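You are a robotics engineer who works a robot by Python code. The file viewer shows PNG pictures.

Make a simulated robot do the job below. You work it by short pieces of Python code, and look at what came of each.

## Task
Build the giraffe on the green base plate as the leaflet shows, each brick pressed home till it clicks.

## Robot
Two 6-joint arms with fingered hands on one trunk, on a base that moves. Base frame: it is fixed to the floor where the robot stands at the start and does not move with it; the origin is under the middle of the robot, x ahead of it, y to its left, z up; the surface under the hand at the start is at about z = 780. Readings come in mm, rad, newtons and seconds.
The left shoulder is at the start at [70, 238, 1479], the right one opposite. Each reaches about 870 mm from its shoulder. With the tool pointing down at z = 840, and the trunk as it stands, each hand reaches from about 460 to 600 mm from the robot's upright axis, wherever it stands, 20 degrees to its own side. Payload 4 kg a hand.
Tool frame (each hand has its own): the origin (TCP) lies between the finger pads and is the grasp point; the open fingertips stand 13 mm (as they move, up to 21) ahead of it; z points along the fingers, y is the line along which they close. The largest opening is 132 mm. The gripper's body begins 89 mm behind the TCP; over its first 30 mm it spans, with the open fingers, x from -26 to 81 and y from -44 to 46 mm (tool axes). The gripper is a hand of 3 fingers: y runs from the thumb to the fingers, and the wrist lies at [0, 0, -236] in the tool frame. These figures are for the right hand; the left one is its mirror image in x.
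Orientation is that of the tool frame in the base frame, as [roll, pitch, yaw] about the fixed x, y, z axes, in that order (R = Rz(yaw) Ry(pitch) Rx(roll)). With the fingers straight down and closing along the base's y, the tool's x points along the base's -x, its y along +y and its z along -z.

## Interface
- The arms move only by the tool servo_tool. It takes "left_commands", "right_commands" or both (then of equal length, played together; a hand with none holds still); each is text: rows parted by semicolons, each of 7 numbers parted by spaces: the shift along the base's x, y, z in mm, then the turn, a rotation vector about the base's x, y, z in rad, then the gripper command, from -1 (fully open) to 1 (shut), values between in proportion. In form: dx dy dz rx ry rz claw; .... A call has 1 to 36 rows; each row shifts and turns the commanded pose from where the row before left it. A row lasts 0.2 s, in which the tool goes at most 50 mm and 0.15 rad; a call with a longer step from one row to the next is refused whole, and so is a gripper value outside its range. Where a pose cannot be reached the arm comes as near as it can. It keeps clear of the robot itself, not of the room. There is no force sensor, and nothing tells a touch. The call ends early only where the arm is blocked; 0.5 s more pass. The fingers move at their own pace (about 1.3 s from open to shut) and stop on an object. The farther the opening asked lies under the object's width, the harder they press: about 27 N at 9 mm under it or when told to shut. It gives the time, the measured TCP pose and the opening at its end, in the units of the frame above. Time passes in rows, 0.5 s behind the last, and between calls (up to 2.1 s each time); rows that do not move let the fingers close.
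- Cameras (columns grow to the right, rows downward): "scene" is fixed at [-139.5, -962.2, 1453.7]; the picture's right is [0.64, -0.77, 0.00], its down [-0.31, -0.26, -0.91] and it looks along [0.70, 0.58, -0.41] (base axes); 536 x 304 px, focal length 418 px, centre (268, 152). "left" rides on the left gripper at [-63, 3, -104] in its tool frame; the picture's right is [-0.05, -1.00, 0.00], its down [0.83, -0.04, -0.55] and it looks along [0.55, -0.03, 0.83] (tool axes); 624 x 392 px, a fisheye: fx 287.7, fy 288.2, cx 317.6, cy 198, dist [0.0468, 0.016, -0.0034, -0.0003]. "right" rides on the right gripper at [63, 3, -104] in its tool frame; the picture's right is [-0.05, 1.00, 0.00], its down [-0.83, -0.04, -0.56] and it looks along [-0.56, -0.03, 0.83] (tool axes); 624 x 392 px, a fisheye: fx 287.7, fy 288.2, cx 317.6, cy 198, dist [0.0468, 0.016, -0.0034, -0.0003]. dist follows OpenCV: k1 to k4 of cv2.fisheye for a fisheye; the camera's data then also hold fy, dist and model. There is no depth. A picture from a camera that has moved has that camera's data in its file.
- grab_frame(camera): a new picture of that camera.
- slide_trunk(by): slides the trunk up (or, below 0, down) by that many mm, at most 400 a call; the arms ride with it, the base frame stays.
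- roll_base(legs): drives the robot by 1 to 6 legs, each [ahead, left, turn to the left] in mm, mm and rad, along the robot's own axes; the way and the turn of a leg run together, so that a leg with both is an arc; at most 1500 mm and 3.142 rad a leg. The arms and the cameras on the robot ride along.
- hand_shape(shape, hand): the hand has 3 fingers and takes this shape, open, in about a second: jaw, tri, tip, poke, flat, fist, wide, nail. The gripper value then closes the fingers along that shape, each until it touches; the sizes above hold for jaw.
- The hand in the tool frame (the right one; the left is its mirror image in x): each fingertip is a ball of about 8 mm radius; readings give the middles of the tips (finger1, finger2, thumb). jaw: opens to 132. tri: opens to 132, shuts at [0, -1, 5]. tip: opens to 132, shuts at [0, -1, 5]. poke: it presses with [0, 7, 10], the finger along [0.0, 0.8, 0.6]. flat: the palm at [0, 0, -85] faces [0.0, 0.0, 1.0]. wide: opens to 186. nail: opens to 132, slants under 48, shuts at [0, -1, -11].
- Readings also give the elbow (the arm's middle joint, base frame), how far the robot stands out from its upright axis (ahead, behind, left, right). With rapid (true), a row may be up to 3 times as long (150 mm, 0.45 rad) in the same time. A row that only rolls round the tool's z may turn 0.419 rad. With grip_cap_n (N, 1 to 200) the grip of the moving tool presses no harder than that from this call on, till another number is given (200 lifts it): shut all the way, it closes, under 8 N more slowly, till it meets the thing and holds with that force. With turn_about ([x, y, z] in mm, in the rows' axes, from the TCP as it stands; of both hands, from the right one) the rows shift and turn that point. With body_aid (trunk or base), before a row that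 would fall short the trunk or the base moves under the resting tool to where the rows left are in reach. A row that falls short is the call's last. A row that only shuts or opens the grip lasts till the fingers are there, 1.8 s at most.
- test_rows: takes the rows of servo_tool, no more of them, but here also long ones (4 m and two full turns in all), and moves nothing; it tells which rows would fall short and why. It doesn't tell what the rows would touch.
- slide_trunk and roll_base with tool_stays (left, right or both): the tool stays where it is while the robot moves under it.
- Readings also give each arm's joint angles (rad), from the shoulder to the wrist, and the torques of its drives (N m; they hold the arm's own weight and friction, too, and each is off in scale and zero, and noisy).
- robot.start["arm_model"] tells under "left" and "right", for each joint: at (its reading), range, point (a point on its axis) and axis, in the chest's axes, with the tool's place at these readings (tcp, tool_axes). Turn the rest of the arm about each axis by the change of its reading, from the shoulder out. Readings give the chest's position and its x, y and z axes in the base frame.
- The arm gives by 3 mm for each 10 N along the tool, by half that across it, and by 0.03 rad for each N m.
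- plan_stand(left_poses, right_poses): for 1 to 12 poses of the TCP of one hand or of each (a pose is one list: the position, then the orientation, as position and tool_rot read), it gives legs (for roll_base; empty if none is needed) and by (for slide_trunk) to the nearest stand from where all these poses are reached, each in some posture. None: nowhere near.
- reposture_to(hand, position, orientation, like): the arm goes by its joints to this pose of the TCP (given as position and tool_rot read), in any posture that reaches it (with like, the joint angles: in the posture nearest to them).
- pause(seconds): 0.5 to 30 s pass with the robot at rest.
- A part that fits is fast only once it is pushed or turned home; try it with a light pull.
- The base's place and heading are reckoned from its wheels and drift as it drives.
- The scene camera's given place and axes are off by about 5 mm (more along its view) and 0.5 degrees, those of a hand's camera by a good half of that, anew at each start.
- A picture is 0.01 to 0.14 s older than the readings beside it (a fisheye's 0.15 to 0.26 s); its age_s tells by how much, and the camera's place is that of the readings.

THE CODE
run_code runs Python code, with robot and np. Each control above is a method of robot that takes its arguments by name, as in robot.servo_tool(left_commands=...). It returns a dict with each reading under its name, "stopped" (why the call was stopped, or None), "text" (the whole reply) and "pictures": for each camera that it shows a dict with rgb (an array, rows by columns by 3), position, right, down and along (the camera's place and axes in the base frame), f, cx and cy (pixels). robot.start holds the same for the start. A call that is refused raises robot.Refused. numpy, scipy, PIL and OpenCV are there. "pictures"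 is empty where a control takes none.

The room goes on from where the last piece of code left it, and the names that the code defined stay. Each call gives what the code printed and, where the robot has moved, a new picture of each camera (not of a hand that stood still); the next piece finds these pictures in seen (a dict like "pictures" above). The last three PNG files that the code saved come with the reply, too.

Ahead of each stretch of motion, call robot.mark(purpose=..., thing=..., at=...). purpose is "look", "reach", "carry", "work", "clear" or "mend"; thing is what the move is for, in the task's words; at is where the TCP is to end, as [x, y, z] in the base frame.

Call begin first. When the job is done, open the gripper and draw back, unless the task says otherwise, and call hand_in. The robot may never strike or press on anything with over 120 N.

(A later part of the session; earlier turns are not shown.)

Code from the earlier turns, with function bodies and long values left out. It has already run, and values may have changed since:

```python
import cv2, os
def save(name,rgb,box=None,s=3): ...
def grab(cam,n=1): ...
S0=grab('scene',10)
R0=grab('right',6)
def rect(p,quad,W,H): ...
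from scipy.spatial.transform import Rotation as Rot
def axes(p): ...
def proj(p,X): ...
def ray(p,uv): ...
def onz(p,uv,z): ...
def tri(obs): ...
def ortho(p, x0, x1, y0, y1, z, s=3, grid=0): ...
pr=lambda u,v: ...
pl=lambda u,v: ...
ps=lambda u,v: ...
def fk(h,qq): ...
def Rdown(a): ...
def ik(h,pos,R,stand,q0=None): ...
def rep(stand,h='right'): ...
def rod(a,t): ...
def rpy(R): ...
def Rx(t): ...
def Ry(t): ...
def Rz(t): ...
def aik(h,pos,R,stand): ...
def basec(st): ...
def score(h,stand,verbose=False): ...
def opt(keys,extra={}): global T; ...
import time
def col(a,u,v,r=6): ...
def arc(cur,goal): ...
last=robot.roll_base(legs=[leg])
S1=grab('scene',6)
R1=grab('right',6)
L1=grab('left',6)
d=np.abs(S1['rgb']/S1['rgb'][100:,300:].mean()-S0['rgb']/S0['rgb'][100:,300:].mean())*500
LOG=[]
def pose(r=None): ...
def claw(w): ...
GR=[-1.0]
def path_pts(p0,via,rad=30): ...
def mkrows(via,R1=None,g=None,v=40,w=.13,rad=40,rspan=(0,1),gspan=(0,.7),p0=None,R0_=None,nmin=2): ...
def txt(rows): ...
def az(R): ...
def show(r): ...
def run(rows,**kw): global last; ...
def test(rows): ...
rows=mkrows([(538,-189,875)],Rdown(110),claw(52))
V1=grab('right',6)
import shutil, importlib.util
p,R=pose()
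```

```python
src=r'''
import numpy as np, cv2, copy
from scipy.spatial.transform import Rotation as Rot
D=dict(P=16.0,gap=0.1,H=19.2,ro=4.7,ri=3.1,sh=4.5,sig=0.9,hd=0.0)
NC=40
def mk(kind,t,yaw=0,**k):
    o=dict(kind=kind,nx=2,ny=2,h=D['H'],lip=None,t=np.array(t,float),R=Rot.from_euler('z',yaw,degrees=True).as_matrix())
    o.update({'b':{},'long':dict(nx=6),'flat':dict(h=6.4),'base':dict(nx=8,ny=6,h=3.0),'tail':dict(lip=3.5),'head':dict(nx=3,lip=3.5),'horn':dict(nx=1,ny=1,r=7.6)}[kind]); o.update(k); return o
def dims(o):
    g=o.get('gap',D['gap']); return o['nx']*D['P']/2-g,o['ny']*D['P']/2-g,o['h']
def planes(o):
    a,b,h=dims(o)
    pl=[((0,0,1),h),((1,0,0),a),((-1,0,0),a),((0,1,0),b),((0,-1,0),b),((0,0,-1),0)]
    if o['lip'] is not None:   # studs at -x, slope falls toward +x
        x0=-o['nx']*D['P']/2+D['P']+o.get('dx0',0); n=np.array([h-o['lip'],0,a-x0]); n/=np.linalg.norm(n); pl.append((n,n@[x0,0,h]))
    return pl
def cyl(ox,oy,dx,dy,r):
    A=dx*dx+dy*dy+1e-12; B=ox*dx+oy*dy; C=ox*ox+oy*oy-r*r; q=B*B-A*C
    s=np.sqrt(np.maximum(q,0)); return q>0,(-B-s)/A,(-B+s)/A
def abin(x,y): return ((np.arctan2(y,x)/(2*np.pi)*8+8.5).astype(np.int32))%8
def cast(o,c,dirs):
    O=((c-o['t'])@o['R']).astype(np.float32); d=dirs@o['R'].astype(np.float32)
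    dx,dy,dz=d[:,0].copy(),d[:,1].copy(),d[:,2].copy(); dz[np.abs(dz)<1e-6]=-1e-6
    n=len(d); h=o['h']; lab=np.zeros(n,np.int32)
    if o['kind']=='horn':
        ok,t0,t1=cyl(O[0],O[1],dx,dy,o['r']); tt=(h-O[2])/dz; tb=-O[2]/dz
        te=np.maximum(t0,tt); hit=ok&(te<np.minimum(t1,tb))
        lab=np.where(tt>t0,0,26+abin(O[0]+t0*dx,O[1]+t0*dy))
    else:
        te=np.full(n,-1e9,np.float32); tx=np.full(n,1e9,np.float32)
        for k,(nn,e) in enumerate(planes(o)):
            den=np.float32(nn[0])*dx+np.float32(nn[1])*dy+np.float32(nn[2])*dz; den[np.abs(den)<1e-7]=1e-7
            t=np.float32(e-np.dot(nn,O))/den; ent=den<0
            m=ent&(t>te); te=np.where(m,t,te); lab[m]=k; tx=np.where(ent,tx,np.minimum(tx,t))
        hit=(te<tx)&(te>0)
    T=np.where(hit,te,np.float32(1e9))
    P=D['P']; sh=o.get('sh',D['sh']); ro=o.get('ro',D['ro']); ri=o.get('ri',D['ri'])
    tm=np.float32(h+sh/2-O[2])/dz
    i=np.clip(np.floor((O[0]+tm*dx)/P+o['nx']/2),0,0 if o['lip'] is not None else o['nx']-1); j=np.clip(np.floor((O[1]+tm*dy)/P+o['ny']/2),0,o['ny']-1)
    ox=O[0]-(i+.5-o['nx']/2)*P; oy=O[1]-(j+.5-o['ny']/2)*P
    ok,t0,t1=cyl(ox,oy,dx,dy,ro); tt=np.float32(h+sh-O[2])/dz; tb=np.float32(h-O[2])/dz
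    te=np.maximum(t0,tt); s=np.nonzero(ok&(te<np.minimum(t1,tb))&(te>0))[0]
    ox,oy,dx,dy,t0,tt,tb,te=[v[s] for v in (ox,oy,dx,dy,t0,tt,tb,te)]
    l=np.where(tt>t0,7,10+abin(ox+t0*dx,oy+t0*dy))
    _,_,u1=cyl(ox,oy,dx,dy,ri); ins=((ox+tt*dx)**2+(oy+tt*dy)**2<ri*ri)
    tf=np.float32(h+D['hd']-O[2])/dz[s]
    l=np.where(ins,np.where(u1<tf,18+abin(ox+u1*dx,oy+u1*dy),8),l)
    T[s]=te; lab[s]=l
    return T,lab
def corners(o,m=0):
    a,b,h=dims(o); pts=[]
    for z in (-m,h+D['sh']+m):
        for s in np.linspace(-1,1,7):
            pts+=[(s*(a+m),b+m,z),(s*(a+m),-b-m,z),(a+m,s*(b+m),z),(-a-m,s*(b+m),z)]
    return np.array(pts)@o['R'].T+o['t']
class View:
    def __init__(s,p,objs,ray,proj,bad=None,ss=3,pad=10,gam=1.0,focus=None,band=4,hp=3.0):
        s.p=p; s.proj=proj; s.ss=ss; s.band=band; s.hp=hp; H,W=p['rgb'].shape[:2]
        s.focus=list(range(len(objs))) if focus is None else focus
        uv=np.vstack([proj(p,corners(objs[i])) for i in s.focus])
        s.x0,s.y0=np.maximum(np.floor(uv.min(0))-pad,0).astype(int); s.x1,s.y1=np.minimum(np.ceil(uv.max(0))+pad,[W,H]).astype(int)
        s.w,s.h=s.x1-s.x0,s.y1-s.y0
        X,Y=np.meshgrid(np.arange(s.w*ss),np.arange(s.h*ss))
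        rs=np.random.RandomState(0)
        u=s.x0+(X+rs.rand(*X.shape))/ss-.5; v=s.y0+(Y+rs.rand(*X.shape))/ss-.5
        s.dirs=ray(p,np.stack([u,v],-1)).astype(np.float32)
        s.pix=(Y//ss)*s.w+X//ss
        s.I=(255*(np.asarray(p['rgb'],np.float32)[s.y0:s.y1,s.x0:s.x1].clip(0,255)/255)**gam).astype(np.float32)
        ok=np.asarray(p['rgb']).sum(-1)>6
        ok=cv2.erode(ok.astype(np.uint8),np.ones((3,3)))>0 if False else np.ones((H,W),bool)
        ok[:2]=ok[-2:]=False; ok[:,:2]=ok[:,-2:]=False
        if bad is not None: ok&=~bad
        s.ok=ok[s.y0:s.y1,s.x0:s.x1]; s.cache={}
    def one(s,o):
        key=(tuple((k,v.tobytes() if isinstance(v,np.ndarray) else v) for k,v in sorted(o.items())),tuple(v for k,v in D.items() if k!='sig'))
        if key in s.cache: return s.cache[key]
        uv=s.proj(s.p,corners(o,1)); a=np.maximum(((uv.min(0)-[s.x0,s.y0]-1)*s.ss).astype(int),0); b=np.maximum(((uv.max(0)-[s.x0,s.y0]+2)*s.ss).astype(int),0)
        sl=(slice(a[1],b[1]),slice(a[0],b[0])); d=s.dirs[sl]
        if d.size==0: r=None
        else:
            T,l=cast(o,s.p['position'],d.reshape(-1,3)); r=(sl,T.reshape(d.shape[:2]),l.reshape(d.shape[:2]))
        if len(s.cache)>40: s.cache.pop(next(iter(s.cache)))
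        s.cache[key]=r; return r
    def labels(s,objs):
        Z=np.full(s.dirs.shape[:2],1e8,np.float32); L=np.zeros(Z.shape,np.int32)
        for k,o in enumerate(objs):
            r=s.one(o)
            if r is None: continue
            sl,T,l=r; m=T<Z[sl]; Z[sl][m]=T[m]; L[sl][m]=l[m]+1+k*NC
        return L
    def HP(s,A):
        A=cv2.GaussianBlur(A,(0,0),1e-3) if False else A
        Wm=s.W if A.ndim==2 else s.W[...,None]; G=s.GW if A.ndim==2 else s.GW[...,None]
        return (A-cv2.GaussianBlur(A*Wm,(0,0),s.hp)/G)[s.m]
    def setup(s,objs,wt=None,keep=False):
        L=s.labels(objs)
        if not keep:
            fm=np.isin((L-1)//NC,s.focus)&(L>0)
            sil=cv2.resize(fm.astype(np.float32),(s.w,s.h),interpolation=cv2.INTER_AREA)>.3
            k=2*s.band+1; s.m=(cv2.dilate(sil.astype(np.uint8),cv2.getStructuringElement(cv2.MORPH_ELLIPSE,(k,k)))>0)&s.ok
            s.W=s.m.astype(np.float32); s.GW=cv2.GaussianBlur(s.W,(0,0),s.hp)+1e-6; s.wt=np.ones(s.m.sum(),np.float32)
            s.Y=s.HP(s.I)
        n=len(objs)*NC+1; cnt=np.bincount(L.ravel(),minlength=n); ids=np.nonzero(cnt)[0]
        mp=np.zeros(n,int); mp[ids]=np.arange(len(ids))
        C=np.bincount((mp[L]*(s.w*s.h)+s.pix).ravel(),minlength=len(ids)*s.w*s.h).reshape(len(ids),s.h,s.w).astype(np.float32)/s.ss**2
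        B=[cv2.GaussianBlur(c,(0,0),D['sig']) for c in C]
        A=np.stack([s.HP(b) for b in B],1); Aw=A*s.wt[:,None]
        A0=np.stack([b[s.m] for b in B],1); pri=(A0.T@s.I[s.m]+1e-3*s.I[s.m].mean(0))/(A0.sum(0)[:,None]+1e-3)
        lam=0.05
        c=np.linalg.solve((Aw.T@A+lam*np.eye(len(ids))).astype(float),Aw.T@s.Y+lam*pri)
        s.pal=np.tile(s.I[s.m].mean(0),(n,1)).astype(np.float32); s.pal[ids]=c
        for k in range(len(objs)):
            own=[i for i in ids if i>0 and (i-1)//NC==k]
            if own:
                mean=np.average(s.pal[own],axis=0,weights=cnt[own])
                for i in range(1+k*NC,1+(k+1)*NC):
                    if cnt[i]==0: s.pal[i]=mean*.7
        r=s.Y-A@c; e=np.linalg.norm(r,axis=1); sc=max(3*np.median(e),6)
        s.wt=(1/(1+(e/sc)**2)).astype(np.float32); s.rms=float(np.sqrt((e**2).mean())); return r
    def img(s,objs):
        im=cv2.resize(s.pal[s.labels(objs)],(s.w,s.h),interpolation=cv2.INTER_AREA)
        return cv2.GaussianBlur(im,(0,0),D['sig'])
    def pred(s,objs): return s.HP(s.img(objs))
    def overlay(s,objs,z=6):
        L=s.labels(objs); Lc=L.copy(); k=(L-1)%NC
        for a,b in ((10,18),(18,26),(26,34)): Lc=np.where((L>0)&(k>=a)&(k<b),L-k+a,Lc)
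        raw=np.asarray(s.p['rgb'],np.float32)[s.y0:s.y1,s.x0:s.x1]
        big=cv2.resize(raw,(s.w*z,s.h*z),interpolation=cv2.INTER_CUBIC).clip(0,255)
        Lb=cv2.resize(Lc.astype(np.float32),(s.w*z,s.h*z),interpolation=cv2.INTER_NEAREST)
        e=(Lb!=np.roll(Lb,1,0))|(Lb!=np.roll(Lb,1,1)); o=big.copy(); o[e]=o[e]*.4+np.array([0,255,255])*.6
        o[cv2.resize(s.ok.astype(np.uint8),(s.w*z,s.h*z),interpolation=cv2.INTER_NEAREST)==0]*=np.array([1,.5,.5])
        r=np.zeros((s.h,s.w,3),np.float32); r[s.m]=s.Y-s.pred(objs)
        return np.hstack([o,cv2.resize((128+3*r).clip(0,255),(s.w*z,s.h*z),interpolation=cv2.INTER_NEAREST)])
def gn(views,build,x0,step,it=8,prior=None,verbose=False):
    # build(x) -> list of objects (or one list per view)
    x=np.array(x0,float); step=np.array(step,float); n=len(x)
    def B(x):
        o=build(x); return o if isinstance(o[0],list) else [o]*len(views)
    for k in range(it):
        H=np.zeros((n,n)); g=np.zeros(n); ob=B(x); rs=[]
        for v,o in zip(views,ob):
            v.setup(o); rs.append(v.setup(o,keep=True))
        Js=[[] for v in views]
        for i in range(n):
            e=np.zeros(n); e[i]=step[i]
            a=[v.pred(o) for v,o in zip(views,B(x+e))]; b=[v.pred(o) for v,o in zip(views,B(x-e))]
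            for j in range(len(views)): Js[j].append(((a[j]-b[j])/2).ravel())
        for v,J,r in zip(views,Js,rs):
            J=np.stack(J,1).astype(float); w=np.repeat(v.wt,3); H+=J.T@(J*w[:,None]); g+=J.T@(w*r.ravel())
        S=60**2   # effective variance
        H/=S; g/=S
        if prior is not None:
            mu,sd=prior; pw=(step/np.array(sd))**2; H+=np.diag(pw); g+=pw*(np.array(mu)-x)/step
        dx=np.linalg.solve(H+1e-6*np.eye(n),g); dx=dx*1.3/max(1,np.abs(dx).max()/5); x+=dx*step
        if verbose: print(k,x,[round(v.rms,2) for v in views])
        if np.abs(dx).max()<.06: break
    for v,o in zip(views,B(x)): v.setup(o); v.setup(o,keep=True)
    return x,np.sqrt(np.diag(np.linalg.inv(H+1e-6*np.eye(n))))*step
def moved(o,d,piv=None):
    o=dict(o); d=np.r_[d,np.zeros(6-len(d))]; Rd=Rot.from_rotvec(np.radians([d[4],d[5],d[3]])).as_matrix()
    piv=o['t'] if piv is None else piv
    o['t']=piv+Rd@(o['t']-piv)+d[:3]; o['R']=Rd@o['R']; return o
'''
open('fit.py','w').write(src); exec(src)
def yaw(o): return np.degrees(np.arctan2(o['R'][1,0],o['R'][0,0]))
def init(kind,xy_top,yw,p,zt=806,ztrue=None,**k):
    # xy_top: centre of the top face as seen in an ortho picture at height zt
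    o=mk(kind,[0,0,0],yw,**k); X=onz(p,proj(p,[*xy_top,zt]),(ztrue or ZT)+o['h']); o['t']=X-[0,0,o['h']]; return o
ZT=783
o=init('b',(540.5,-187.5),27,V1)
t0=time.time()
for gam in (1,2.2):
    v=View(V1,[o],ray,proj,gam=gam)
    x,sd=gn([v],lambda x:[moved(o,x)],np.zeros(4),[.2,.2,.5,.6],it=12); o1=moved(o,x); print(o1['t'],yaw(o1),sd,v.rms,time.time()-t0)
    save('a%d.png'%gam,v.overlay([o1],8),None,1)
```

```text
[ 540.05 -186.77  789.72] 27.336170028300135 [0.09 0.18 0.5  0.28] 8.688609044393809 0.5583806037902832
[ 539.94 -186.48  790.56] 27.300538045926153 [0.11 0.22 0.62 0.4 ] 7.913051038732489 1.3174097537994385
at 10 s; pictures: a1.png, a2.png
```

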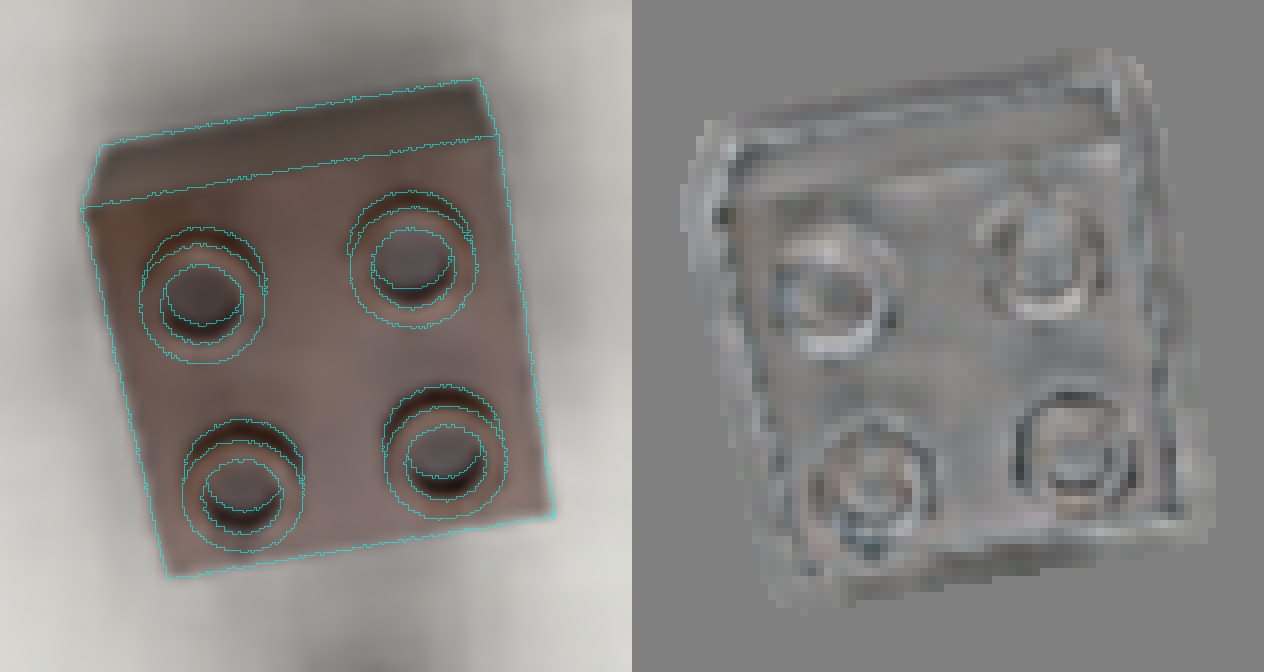

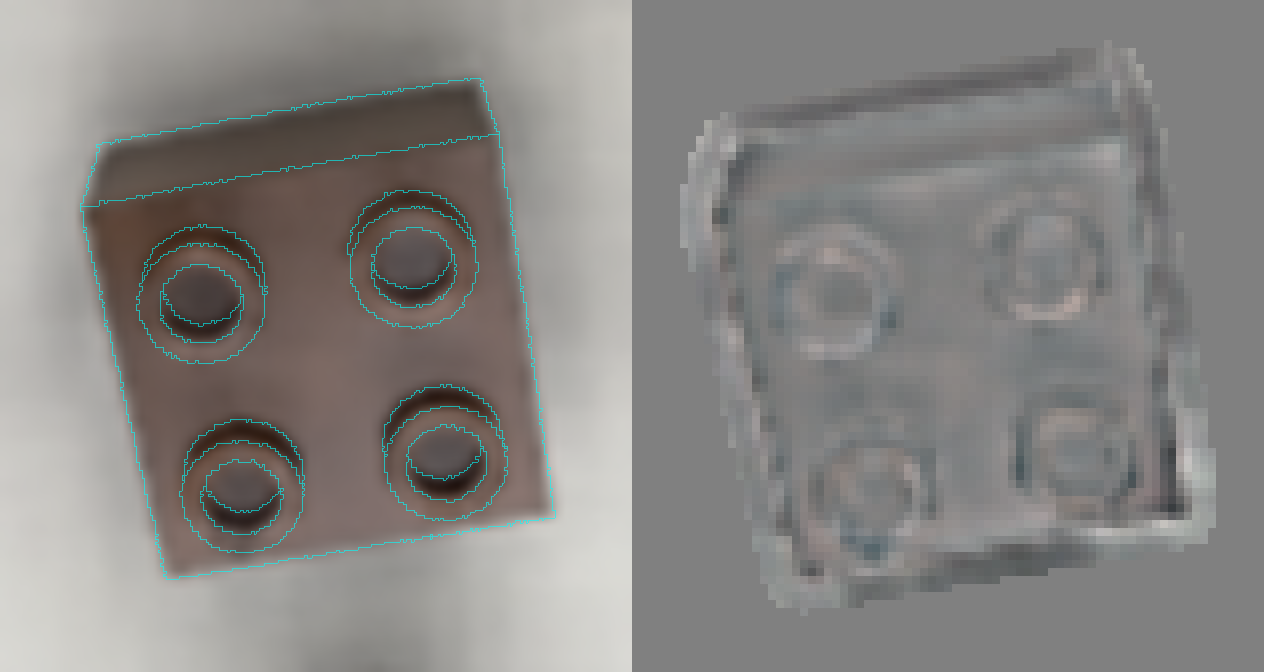

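```python
ZT=790
def polymask(*polys):
    m=np.zeros((392,624),np.uint8)
    for P_ in polys: cv2.fillPoly(m,[np.int32(P_)],1)
    return m>0
def fit1(p,o,bad=None,free=(0,1,2,3),others=[],it=12,extra={},ss=3,pre=True,**kw):
    ks=list(extra); nf=len(free)
    def b(x):
        d=np.zeros(6); d[list(free)]=x[:nf]; oo=moved(o,d)
        for k,val in zip(ks,x[nf:]): oo[k]=val
        return [oo]+others
    x=np.r_[np.zeros(nf),[extra[k] for k in ks]]; st=np.r_[np.array([.2,.2,.5,.6,.8,.8])[list(free)],[.3]*len(ks)]
    if pre:
        s0=D['sig']; pb=dict(p); pb['rgb']=cv2.GaussianBlur(np.asarray(p['rgb'],np.float32),(0,0),2); D['sig']=2.2
        v=View(pb,[o]+others,ray,proj,bad=bad,ss=2,focus=[0],band=7,hp=6,pad=16)
        sd0=np.r_[np.array([20,20,1.5,20,1,1])[list(free)],[.1]*len(ks)]
        x,_=gn([v],b,x,st*2,it=8,prior=(x,sd0)); D['sig']=s0
    v=View(p,b(x),ray,proj,bad=bad,ss=ss,focus=[0],**kw)
    x,sd=gn([v],b,x,st,it=it); return b(x)[0],v,sd
badV1=polymask([(545,200),(550,290),(560,392),(400,392),(400,200)])
badV1|=polymask([(178,180),(260,160),(260,260),(150,260)])
ini={'brB':init('b',(540.5,-187.5),27,V1),'brA':init('b',(538.5,-125.5),45,V1),'y2':init('b',(451,-234),-18,V1),'h1':init('horn',(558,-229.5),0,V1),
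 'long':init('long',(608,-92),-114,V1),'head':mk('head',(649,-307,790),-110),'y1':init('b',(459,-129),30,V1)}
OB={}; ims=[]
for k,o in ini.items():
    o1,v,sd=fit1(V1,o,badV1,free=(0,1,2) if k=='h1' else (0,1,2,3)); OB[k]=o1; print(k,o1['t'],round(yaw(o1),2),sd,round(v.rms,1)); ims.append(v.overlay([o1],4))
def mosaic(ims,W=1600):
    rows=[];cur=[];w=0
    for a in ims:
        if w+a.shape[1]>W and cur: rows.append(cur);cur=[];w=0
        cur.append(a);w+=a.shape[1]
    rows.append(cur); W=max(sum(a.shape[1] for a in r) for r in rows)
    out=np.zeros((sum(max(a.shape[0] for a in r) for r in rows),W,3)); y=0
    for r in rows:
        x=0
        for a in r: out[y:y+a.shape[0],x:x+a.shape[1]]=a; x+=a.shape[1]
        y+=max(a.shape[0] for a in r)
    return out
save('a.png',mosaic(ims),None,1)
ini={'long':init('long',(608,-92),-114,R1,802),'or':init('b',(593,-19),0,R1,802),'red':init('b',(577,74),0,R1,802),'y3':init('b',(646,66),15,R1,802),'sad':init('flat',(649,-10.5),-24,R1,802),'tail':mk('tail',(454,-3,790),146),'h2':init('horn',(707,70),0,R1,802),'base':mk('base',(864,-252,784),-86)}
ims=[]; OB1={}
for k,o in ini.items():
    o1,v,sd=fit1(R1,o,None,free=(0,1,2) if k=='h2' else (0,1,2,3)); OB1[k]=o1; print(k,o1['t'],round(yaw(o1),2),sd,round(v.rms,1)); ims.append(v.overlay([o1],5))
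save('b.png',mosaic(ims),None,1)
```

```text
brB [ 540.03 -186.7   789.93] 27.34 [0.09 0.18 0.51 0.29] 8.7
brA [ 537.95 -125.35  791.2 ] 45.13 [0.11 0.09 0.65 0.41] 8.3
y2 [ 453.35 -232.58  789.87] -18.08 [0.14 0.2  0.36 0.28] 14.8
h1 [ 558.07 -227.96  790.5 ] 0.0 [0.17 0.41 0.75] 7.8
long [605.26 -91.46 790.34] -114.6 [0.1  0.04 0.2  0.08] 11.8
head [ 651.24 -306.08  784.76] -91.56 [0.92 1.05 1.07 1.82] 21.5
y1 [ 459.09 -131.12  788.98] 31.57 [0.23 0.08 0.68 0.38] 11.1
long [604.47 -98.06 788.93] -114.87 [0.28 0.18 0.9  0.33] 13.9
or [590.53 -19.49 789.87] -0.74 [0.32 0.21 1.3  0.74] 10.7
red [577.06  72.5  787.02] 0.39 [0.33 0.4  1.23 0.71] 9.2
y3 [641.98  62.58 789.96] 18.17 [0.35 0.32 0.9  0.67] 10.6
sad [653.    -9.26 788.  ] -23.57 [0.5  0.17 1.16 0.57] 9.7
tail [452.92  -2.32 792.52] 150.02 [0.29 0.24 1.52 0.78] 8.5
h2 [702.    66.37 791.45] 0.0 [0.79 0.5  1.6 ] 18.4
base [ 863.66 -249.73  793.04] -84.92 [0.19 0.15 0.27 0.22] 26.8
at 10 s; pictures: a.png, b.png
```

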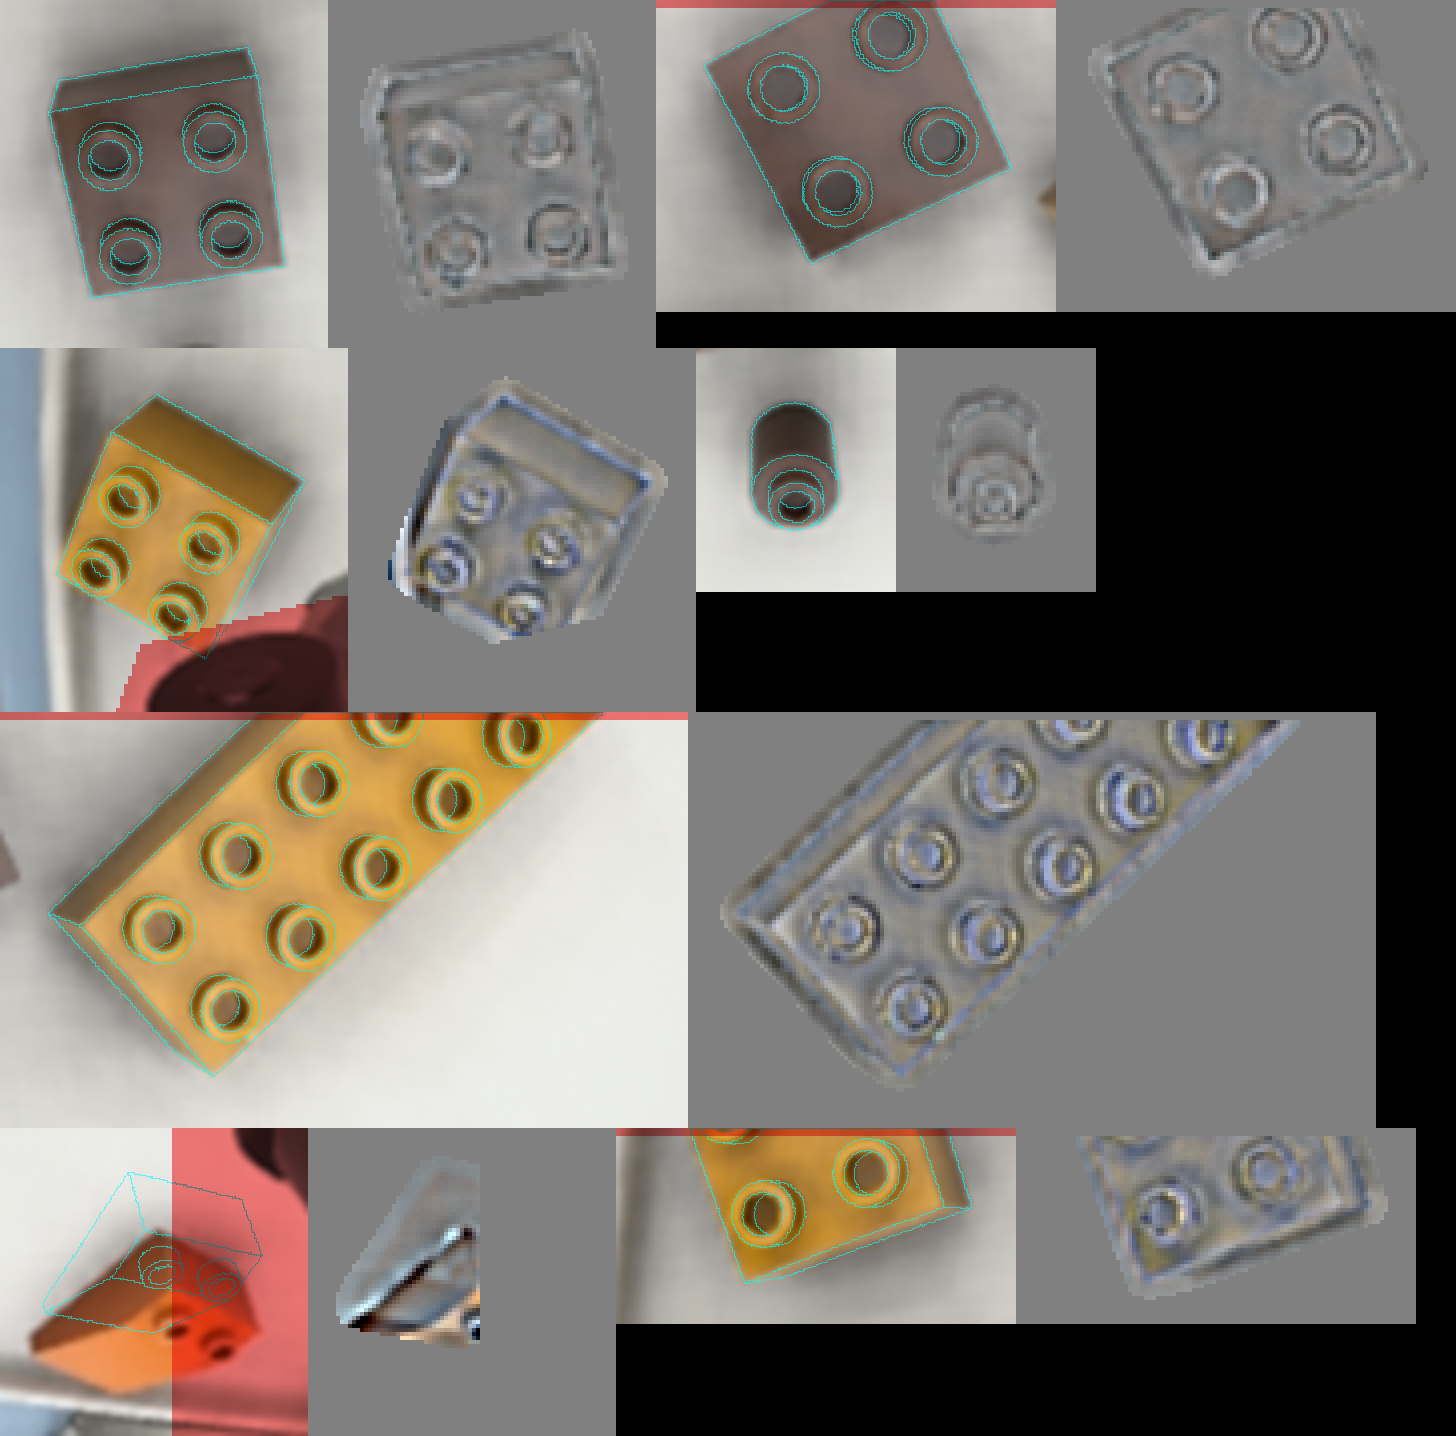

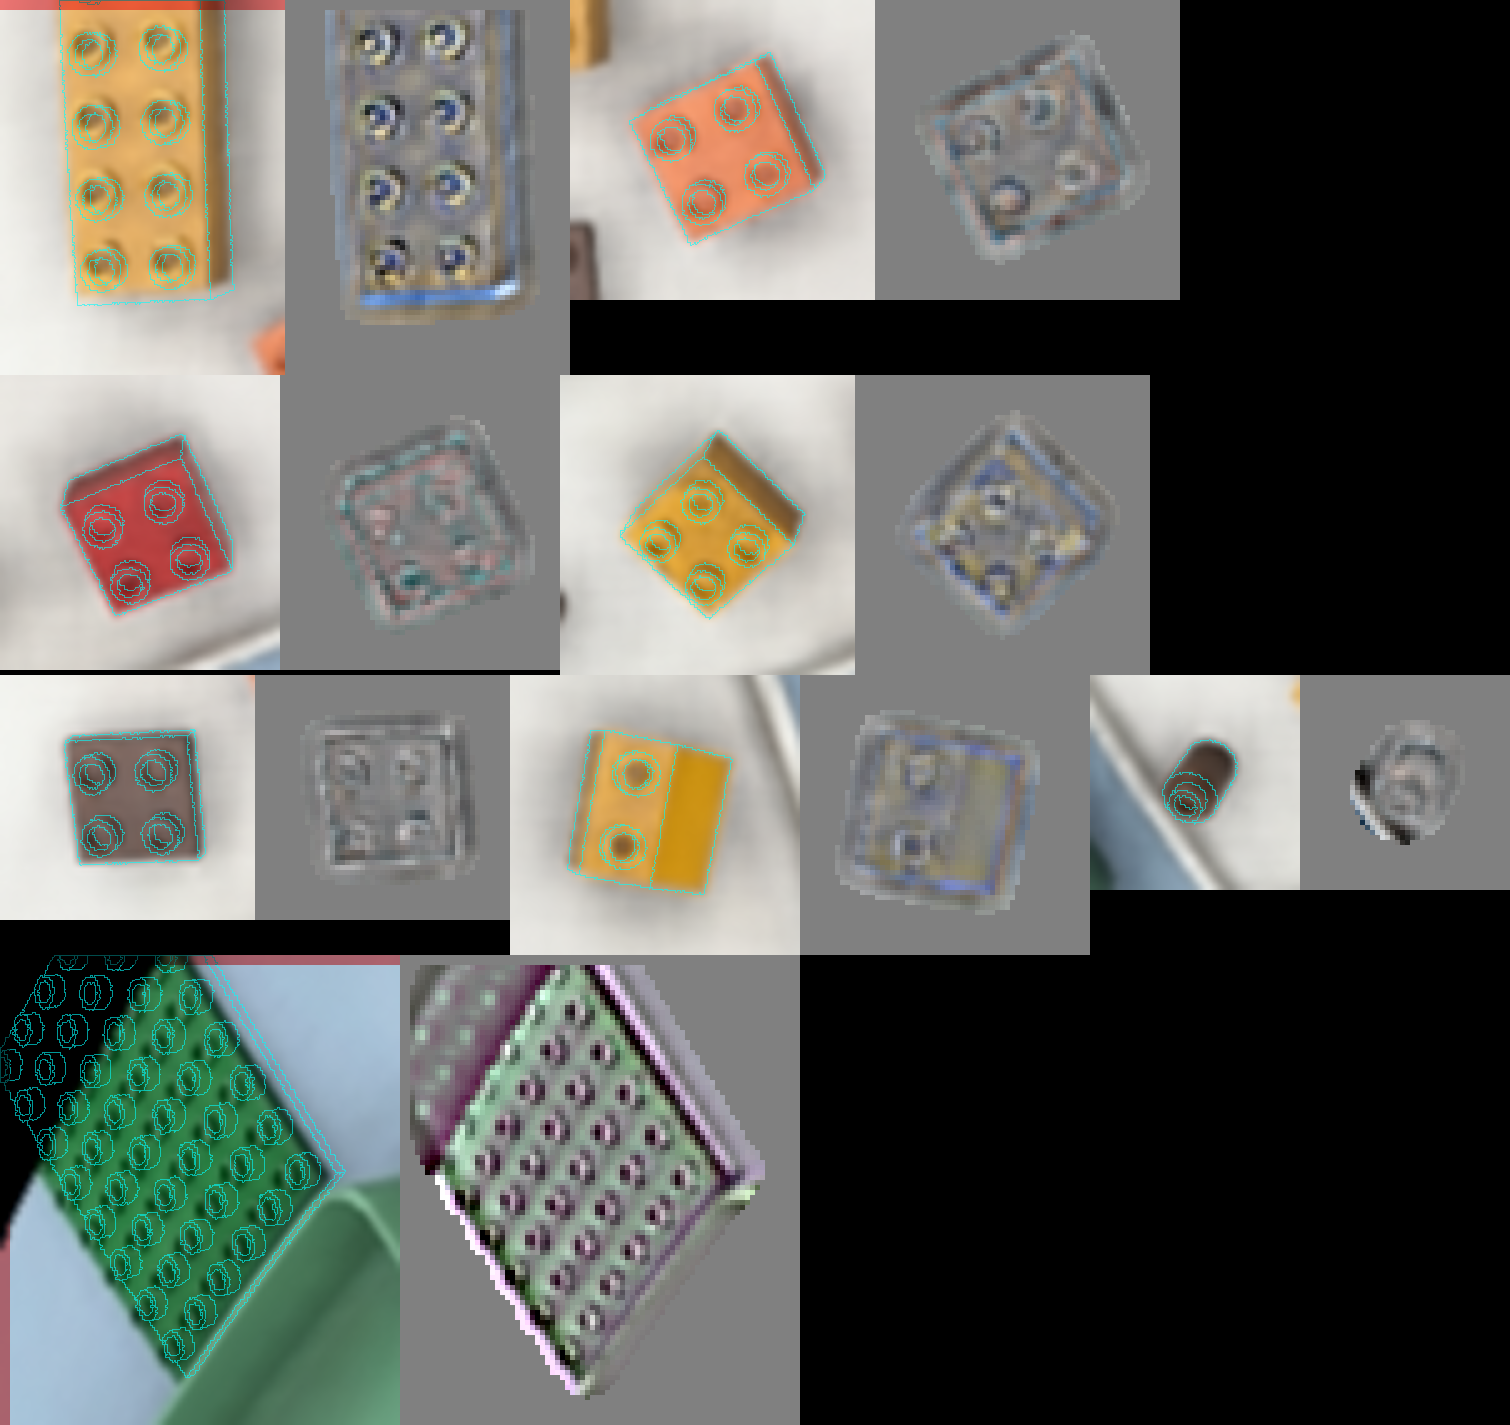

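```python
src=src.replace("        ok=np.asarray(p['rgb']).sum(-1)>6\n","        s.I=(s.I@np.array([[.299*1.6,.587*1.6,.114*1.6],[-.169*.35,-.331*.35,.5*.35],[.5*.35,-.419*.35,-.081*.35]],np.float32).T).astype(np.float32)\n        ok=np.asarray(p['rgb']).sum(-1)>6\n")
src=src.replace("        if bad is not None: ok&=~bad\n","        if bad is not None: ok&=~bad\n        ok&=np.hypot(*np.meshgrid(np.arange(W)-p['cx'],np.arange(H)-p['cy']))<335\n")
src=src.replace("r[s.m]=s.Y-s.pred(objs)","r[s.m]=(s.Y-s.pred(objs))[:,:1]/1.6")
open('fit.py','w').write(src); exec(src)
# shared sizes and blur
for sg in (.6,.7,.8,.9,1.0):
    D['sig']=sg; out=[]
    for k in ('brB','long','y2'):
        v=View(V1,[OB[k]],ray,proj,bad=badV1); v.setup([OB[k]]); out.append(round(v.rms,2))
    print(sg,out)
D['sig']=.8
for k in ('brB','long','y2','brA'):
    o1,v,sd=fit1(V1,OB[k],badV1,extra=dict(gap=.1,h=19.2,ro=4.7,ri=3.1,sh=4.5),pre=False,ss=4); print(k,o1['t'],[round(o1[a],2) for a in ('gap','h','ro','ri','sh')],sd,round(v.rms,2))
def drawtips(p,r,rad=8,z=6,box=(200,110,460,250)):
    im=cv2.resize(np.asarray(p['rgb'],np.float32)[box[1]:box[3],box[0]:box[2]],None,fx=z,fy=z,interpolation=cv2.INTER_CUBIC).clip(0,255).astype(np.uint8)
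    t,R=pose(r)
    for c in r['right_fingertips']:
        X=t+R@c; d=X-p['position']; d/=np.linalg.norm(d); a=np.cross(d,[1,0,0]); a/=np.linalg.norm(a); b=np.cross(d,a)
        for th in np.linspace(0,6.28,60):
            u=(proj(p,X+rad*(a*np.cos(th)+b*np.sin(th)))-box[:2]+.5)*z; cv2.circle(im,(int(u[0]),int(u[1])),1,(255,0,0),-1)
    return im
save('a.png',drawtips(V1,last),None,1); save('b.png',drawtips(R0,robot.start,z=4,box=(120,110,540,250)),None,1)
```

```text
0.6 [8.07, 10.42, 13.25]
0.7 [7.85, 10.11, 13.07]
0.8 [7.82, 10.05, 13.04]
0.9 [7.94, 10.18, 13.13]
1.0 [8.16, 10.45, 13.32]
brB [ 539.92 -186.43  791.06] [np.float64(0.19), np.float64(18.79), np.float64(4.63), np.float64(3.0), np.float64(4.44)] [0.11 0.27 0.99 0.3  0.11 0.68 0.12 0.12 0.4 ] 7.49
long [605.12 -91.49 790.52] [np.float64(0.21), np.float64(19.93), np.float64(4.81), np.float64(2.91), np.float64(3.84)] [0.12 0.05 0.4  0.09 0.11 0.38 0.06 0.05 0.17] 9.36
y2 [ 453.57 -232.17  791.02] [np.float64(0.14), np.float64(19.01), np.float64(4.73), np.float64(2.98), np.float64(3.93)] [0.23 0.35 0.66 0.3  0.19 0.43 0.12 0.09 0.27] 12.82
brA [ 537.89 -125.37  794.05] [np.float64(0.15), np.float64(16.88), np.float64(4.73), np.float64(2.78), np.float64(5.81)] [0.18 0.1  1.98 0.42 0.16 1.56 0.15 0.19 0.94] 7.25
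at 10 s; pictures: a.png, b.png
```

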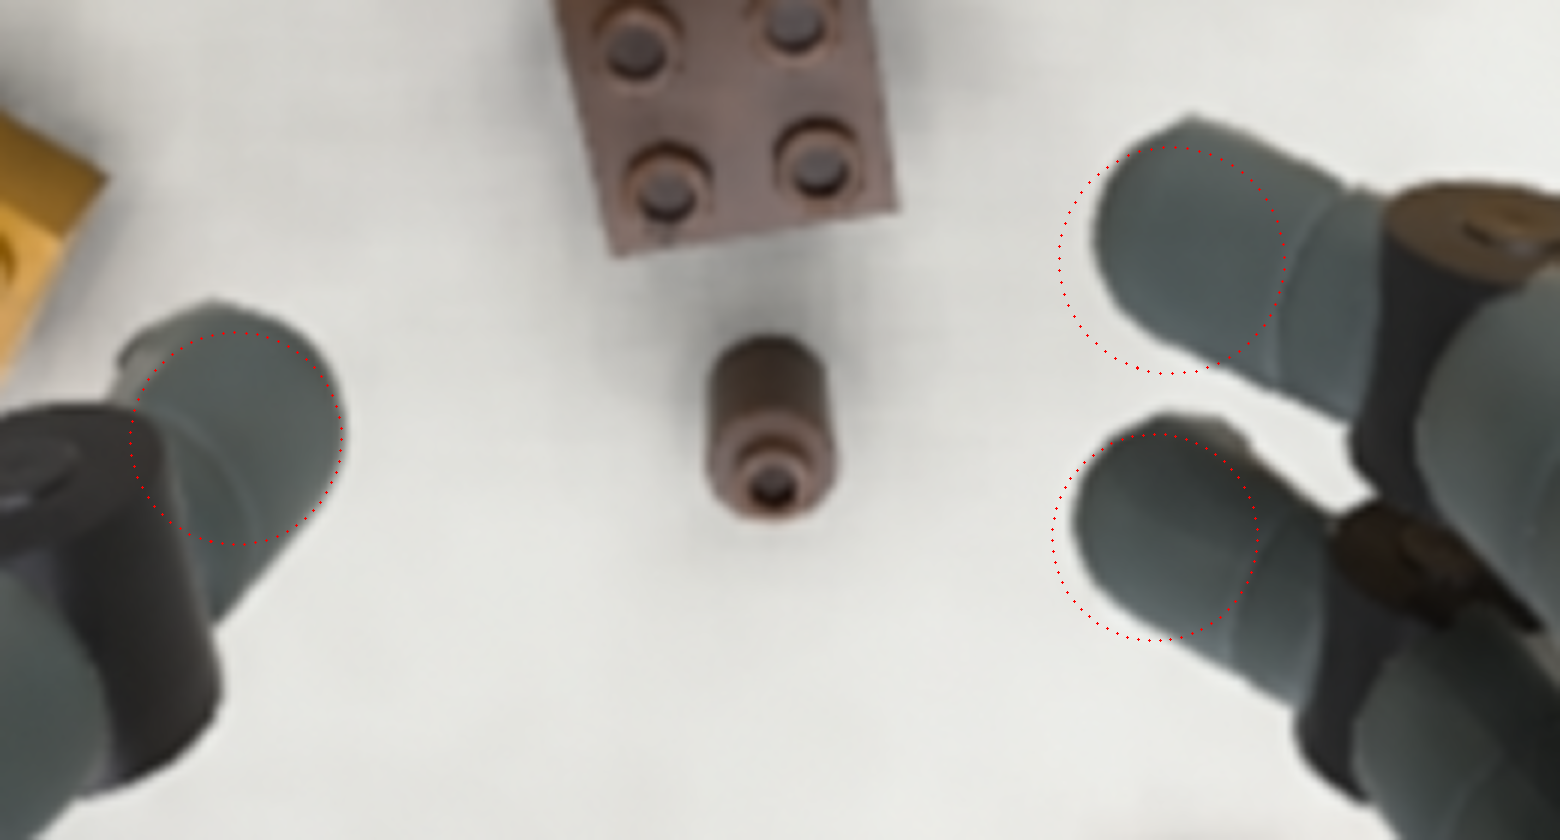

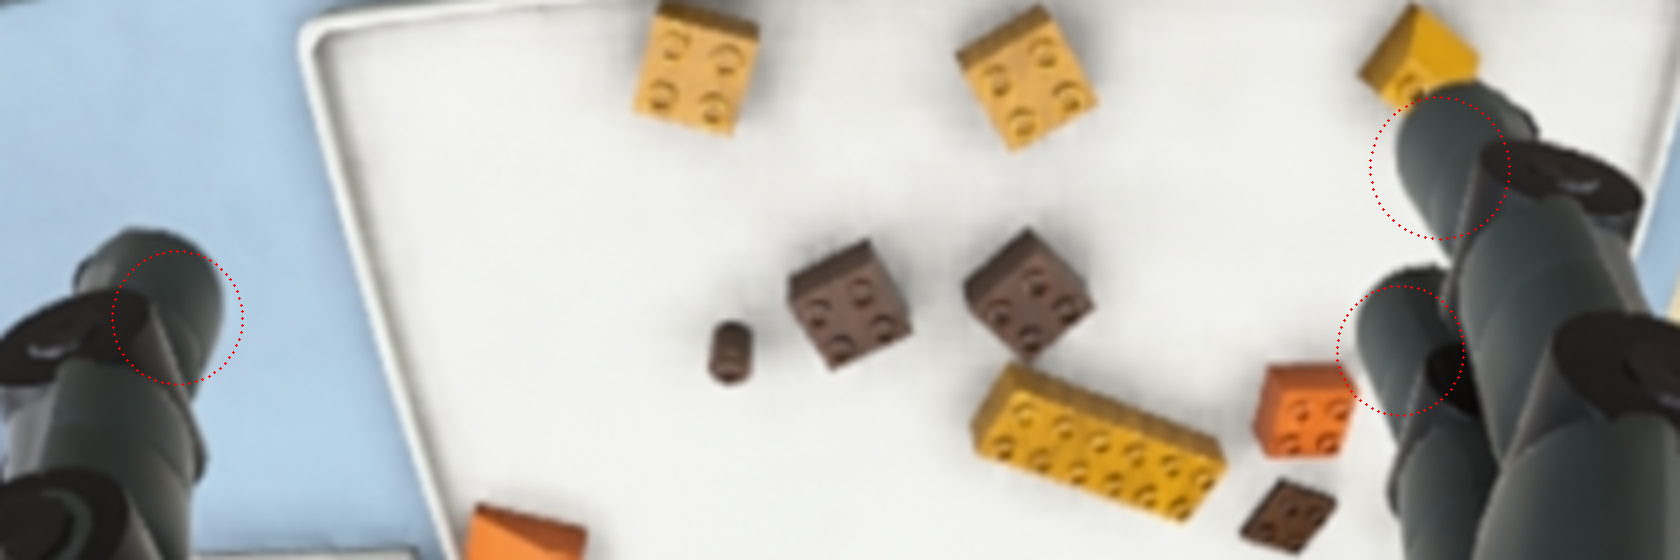

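```python
D.update(gap=.15,ri=3.0,sh=4.4,sig=.8)
from scipy.ndimage import map_coordinates
def arcpts(p,c,r0,a0,a1):
    g=np.asarray(p['rgb'],float)@[.3,.59,.11]; out=[]
    for a in np.radians(np.arange(a0,a1,6)):
        rr=np.arange(r0-5,r0+5,.1); v=map_coordinates(g,[c[1]+rr*np.sin(a),c[0]+rr*np.cos(a)],order=3)
        dv=np.abs(np.gradient(v)); i=dv.argmax(); out.append(np.array(c)+rr[i]*np.array([np.cos(a),np.sin(a)]))
    return np.array(out)
rV1=last
TIP=[(V1,rV1,2,arcpts(V1,(239,180),19,-55,40)),(V1,rV1,0,arcpts(V1,(401.5,149),19.5,115,225)),(V1,rV1,1,arcpts(V1,(396.5,197),17.5,120,230)),
     (R0,robot.start,2,arcpts(R0,(158.5,184),17,-70,15)),(R0,robot.start,0,arcpts(R0,(486.5,148),17.5,160,200)),(R0,robot.start,1,arcpts(R0,(475,192),16,165,235))]
OBS=[]
def addobs(vn,p,k,o,sd):
    X=o['t']+o['R']@[0,0,o['h']]; OBS.append(dict(v=vn,k=k,X=axes(p)@(X-p['position']),R=axes(p)@o['R'],h=o['h'],sd=sd[2]*1.5+.5,sy=(sd[3]+.2 if len(sd)>3 else 1e3)))
badV1=polymask([(555,200),(548,290),(560,392),(450,392),(450,200)],[(178,180),(260,160),(260,260),(150,260)])
OB['head']=mk('head',(660,-318,790),-108)
ims=[]
for k in OB:
    o1,v,sd=fit1(V1,OB[k],badV1,free=(0,1,2) if k=='h1' else (0,1,2,3),pre=k=='head'); OB[k]=o1; addobs('V1',V1,k,o1,sd)
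    if k=='head': ims.append(v.overlay([o1],6)); print(k,o1['t'],yaw(o1),v.rms)
OB1['long']['t']=np.array([605.5,-95.5,789]); OB1['base']=mk('base',(868,-254,789),-85)
for k in OB1:
    o1,v,sd=fit1(R1,OB1[k],None,free=(0,1,2) if k=='h2' else (0,1,2,3),pre=k=='base'); OB1[k]=o1; print(k,o1['t'],round(yaw(o1),2),sd,round(v.rms,1)); addobs('R1',R1,k,o1,sd)
    if k in('long','base'): ims.append(v.overlay([o1],4))
OB0={'brA':init('b',(556,-128),45,R0,782),'brB':init('b',(555,-195),27,R0,782),'y1':init('b',(471,-133),31,R0,782),'y2':init('b',(462,-242),-18,R0,782),'long':init('long',(629,-95),-114.6,R0,782),'or':init('b',(615,-4),0,R0,782),'sad':init('flat',(668,-4),-24,R0,782),'h1':init('horn',(574,-238),0,R0,782),'head':mk('head',(661,-322,790),-108),'base':mk('base',(874,-257,787),-85)}
for k in OB0:
    o1,v,sd=fit1(R0,OB0[k],None,free=(0,1,2) if k=='h1' else (0,1,2,3)); OB0[k]=o1; print('R0',k,o1['t'],round(yaw(o1),2),sd,round(v.rms,1)); addobs('R0',R0,k,o1,sd); ims.append(v.overlay([o1],4))
save('a.png',mosaic(ims),None,1)
```

```text
head [ 655.82 -320.03  789.85] -107.32709925051415 13.812510889158492
long [604.14 -98.08 789.54] -114.81 [0.28 0.2  0.91 0.37] 12.0
or [589.24 -19.71 795.47] -0.96 [0.39 0.26 1.53 0.79] 9.6
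red [576.77  72.14 788.1 ] 0.14 [0.31 0.43 1.25 0.71] 7.9
y3 [641.29  62.   791.71] 17.85 [0.36 0.34 0.9  0.86] 9.4
sad [652.88  -9.3  788.33] -23.57 [0.51 0.17 1.22 0.55] 8.6
tail [453.34  -2.59 795.01] 149.9 [0.38 0.39 2.12 1.08] 6.9
h2 [698.83  64.54 797.02] 0.0 [0.57 0.38 1.09] 17.9
base [ 871.57 -251.01  792.14] -83.72 [0.16 0.15 0.2  0.24] 13.1
R0 brA [ 539.51 -132.47  787.17] 43.69 [0.4  0.17 0.73 0.73] 13.3
R0 brB [ 539.92 -194.2   788.02] 26.34 [0.45 0.17 0.73 0.76] 11.2
R0 y1 [ 459.9  -137.36  788.78] 30.78 [0.47 0.29 1.3  0.71] 10.5
R0 y2 [ 450.74 -238.4   792.35] -19.04 [0.56 0.28 1.64 0.77] 17.7
R0 long [ 606.4  -100.29  788.45] -115.71 [0.28 0.16 0.41 0.27] 13.1
R0 or [594.39 -19.89 789.23] -1.53 [0.38 0.31 0.54 0.77] 11.9
R0 sad [656.59  -9.9  787.97] -25.31 [0.44 0.3  0.51 0.83] 12.5
R0 h1 [ 557.28 -236.2   788.4 ] 0.0 [0.99 0.22 1.55] 9.3
R0 head [ 649.74 -328.74  792.12] -107.31 [0.43 0.29 0.51 0.7 ] 15.4
R0 base [ 873.19 -258.35  787.11] -84.49 [0.26 0.17 0.22 0.25] 10.0
at 10 s; pictures: a.png
```

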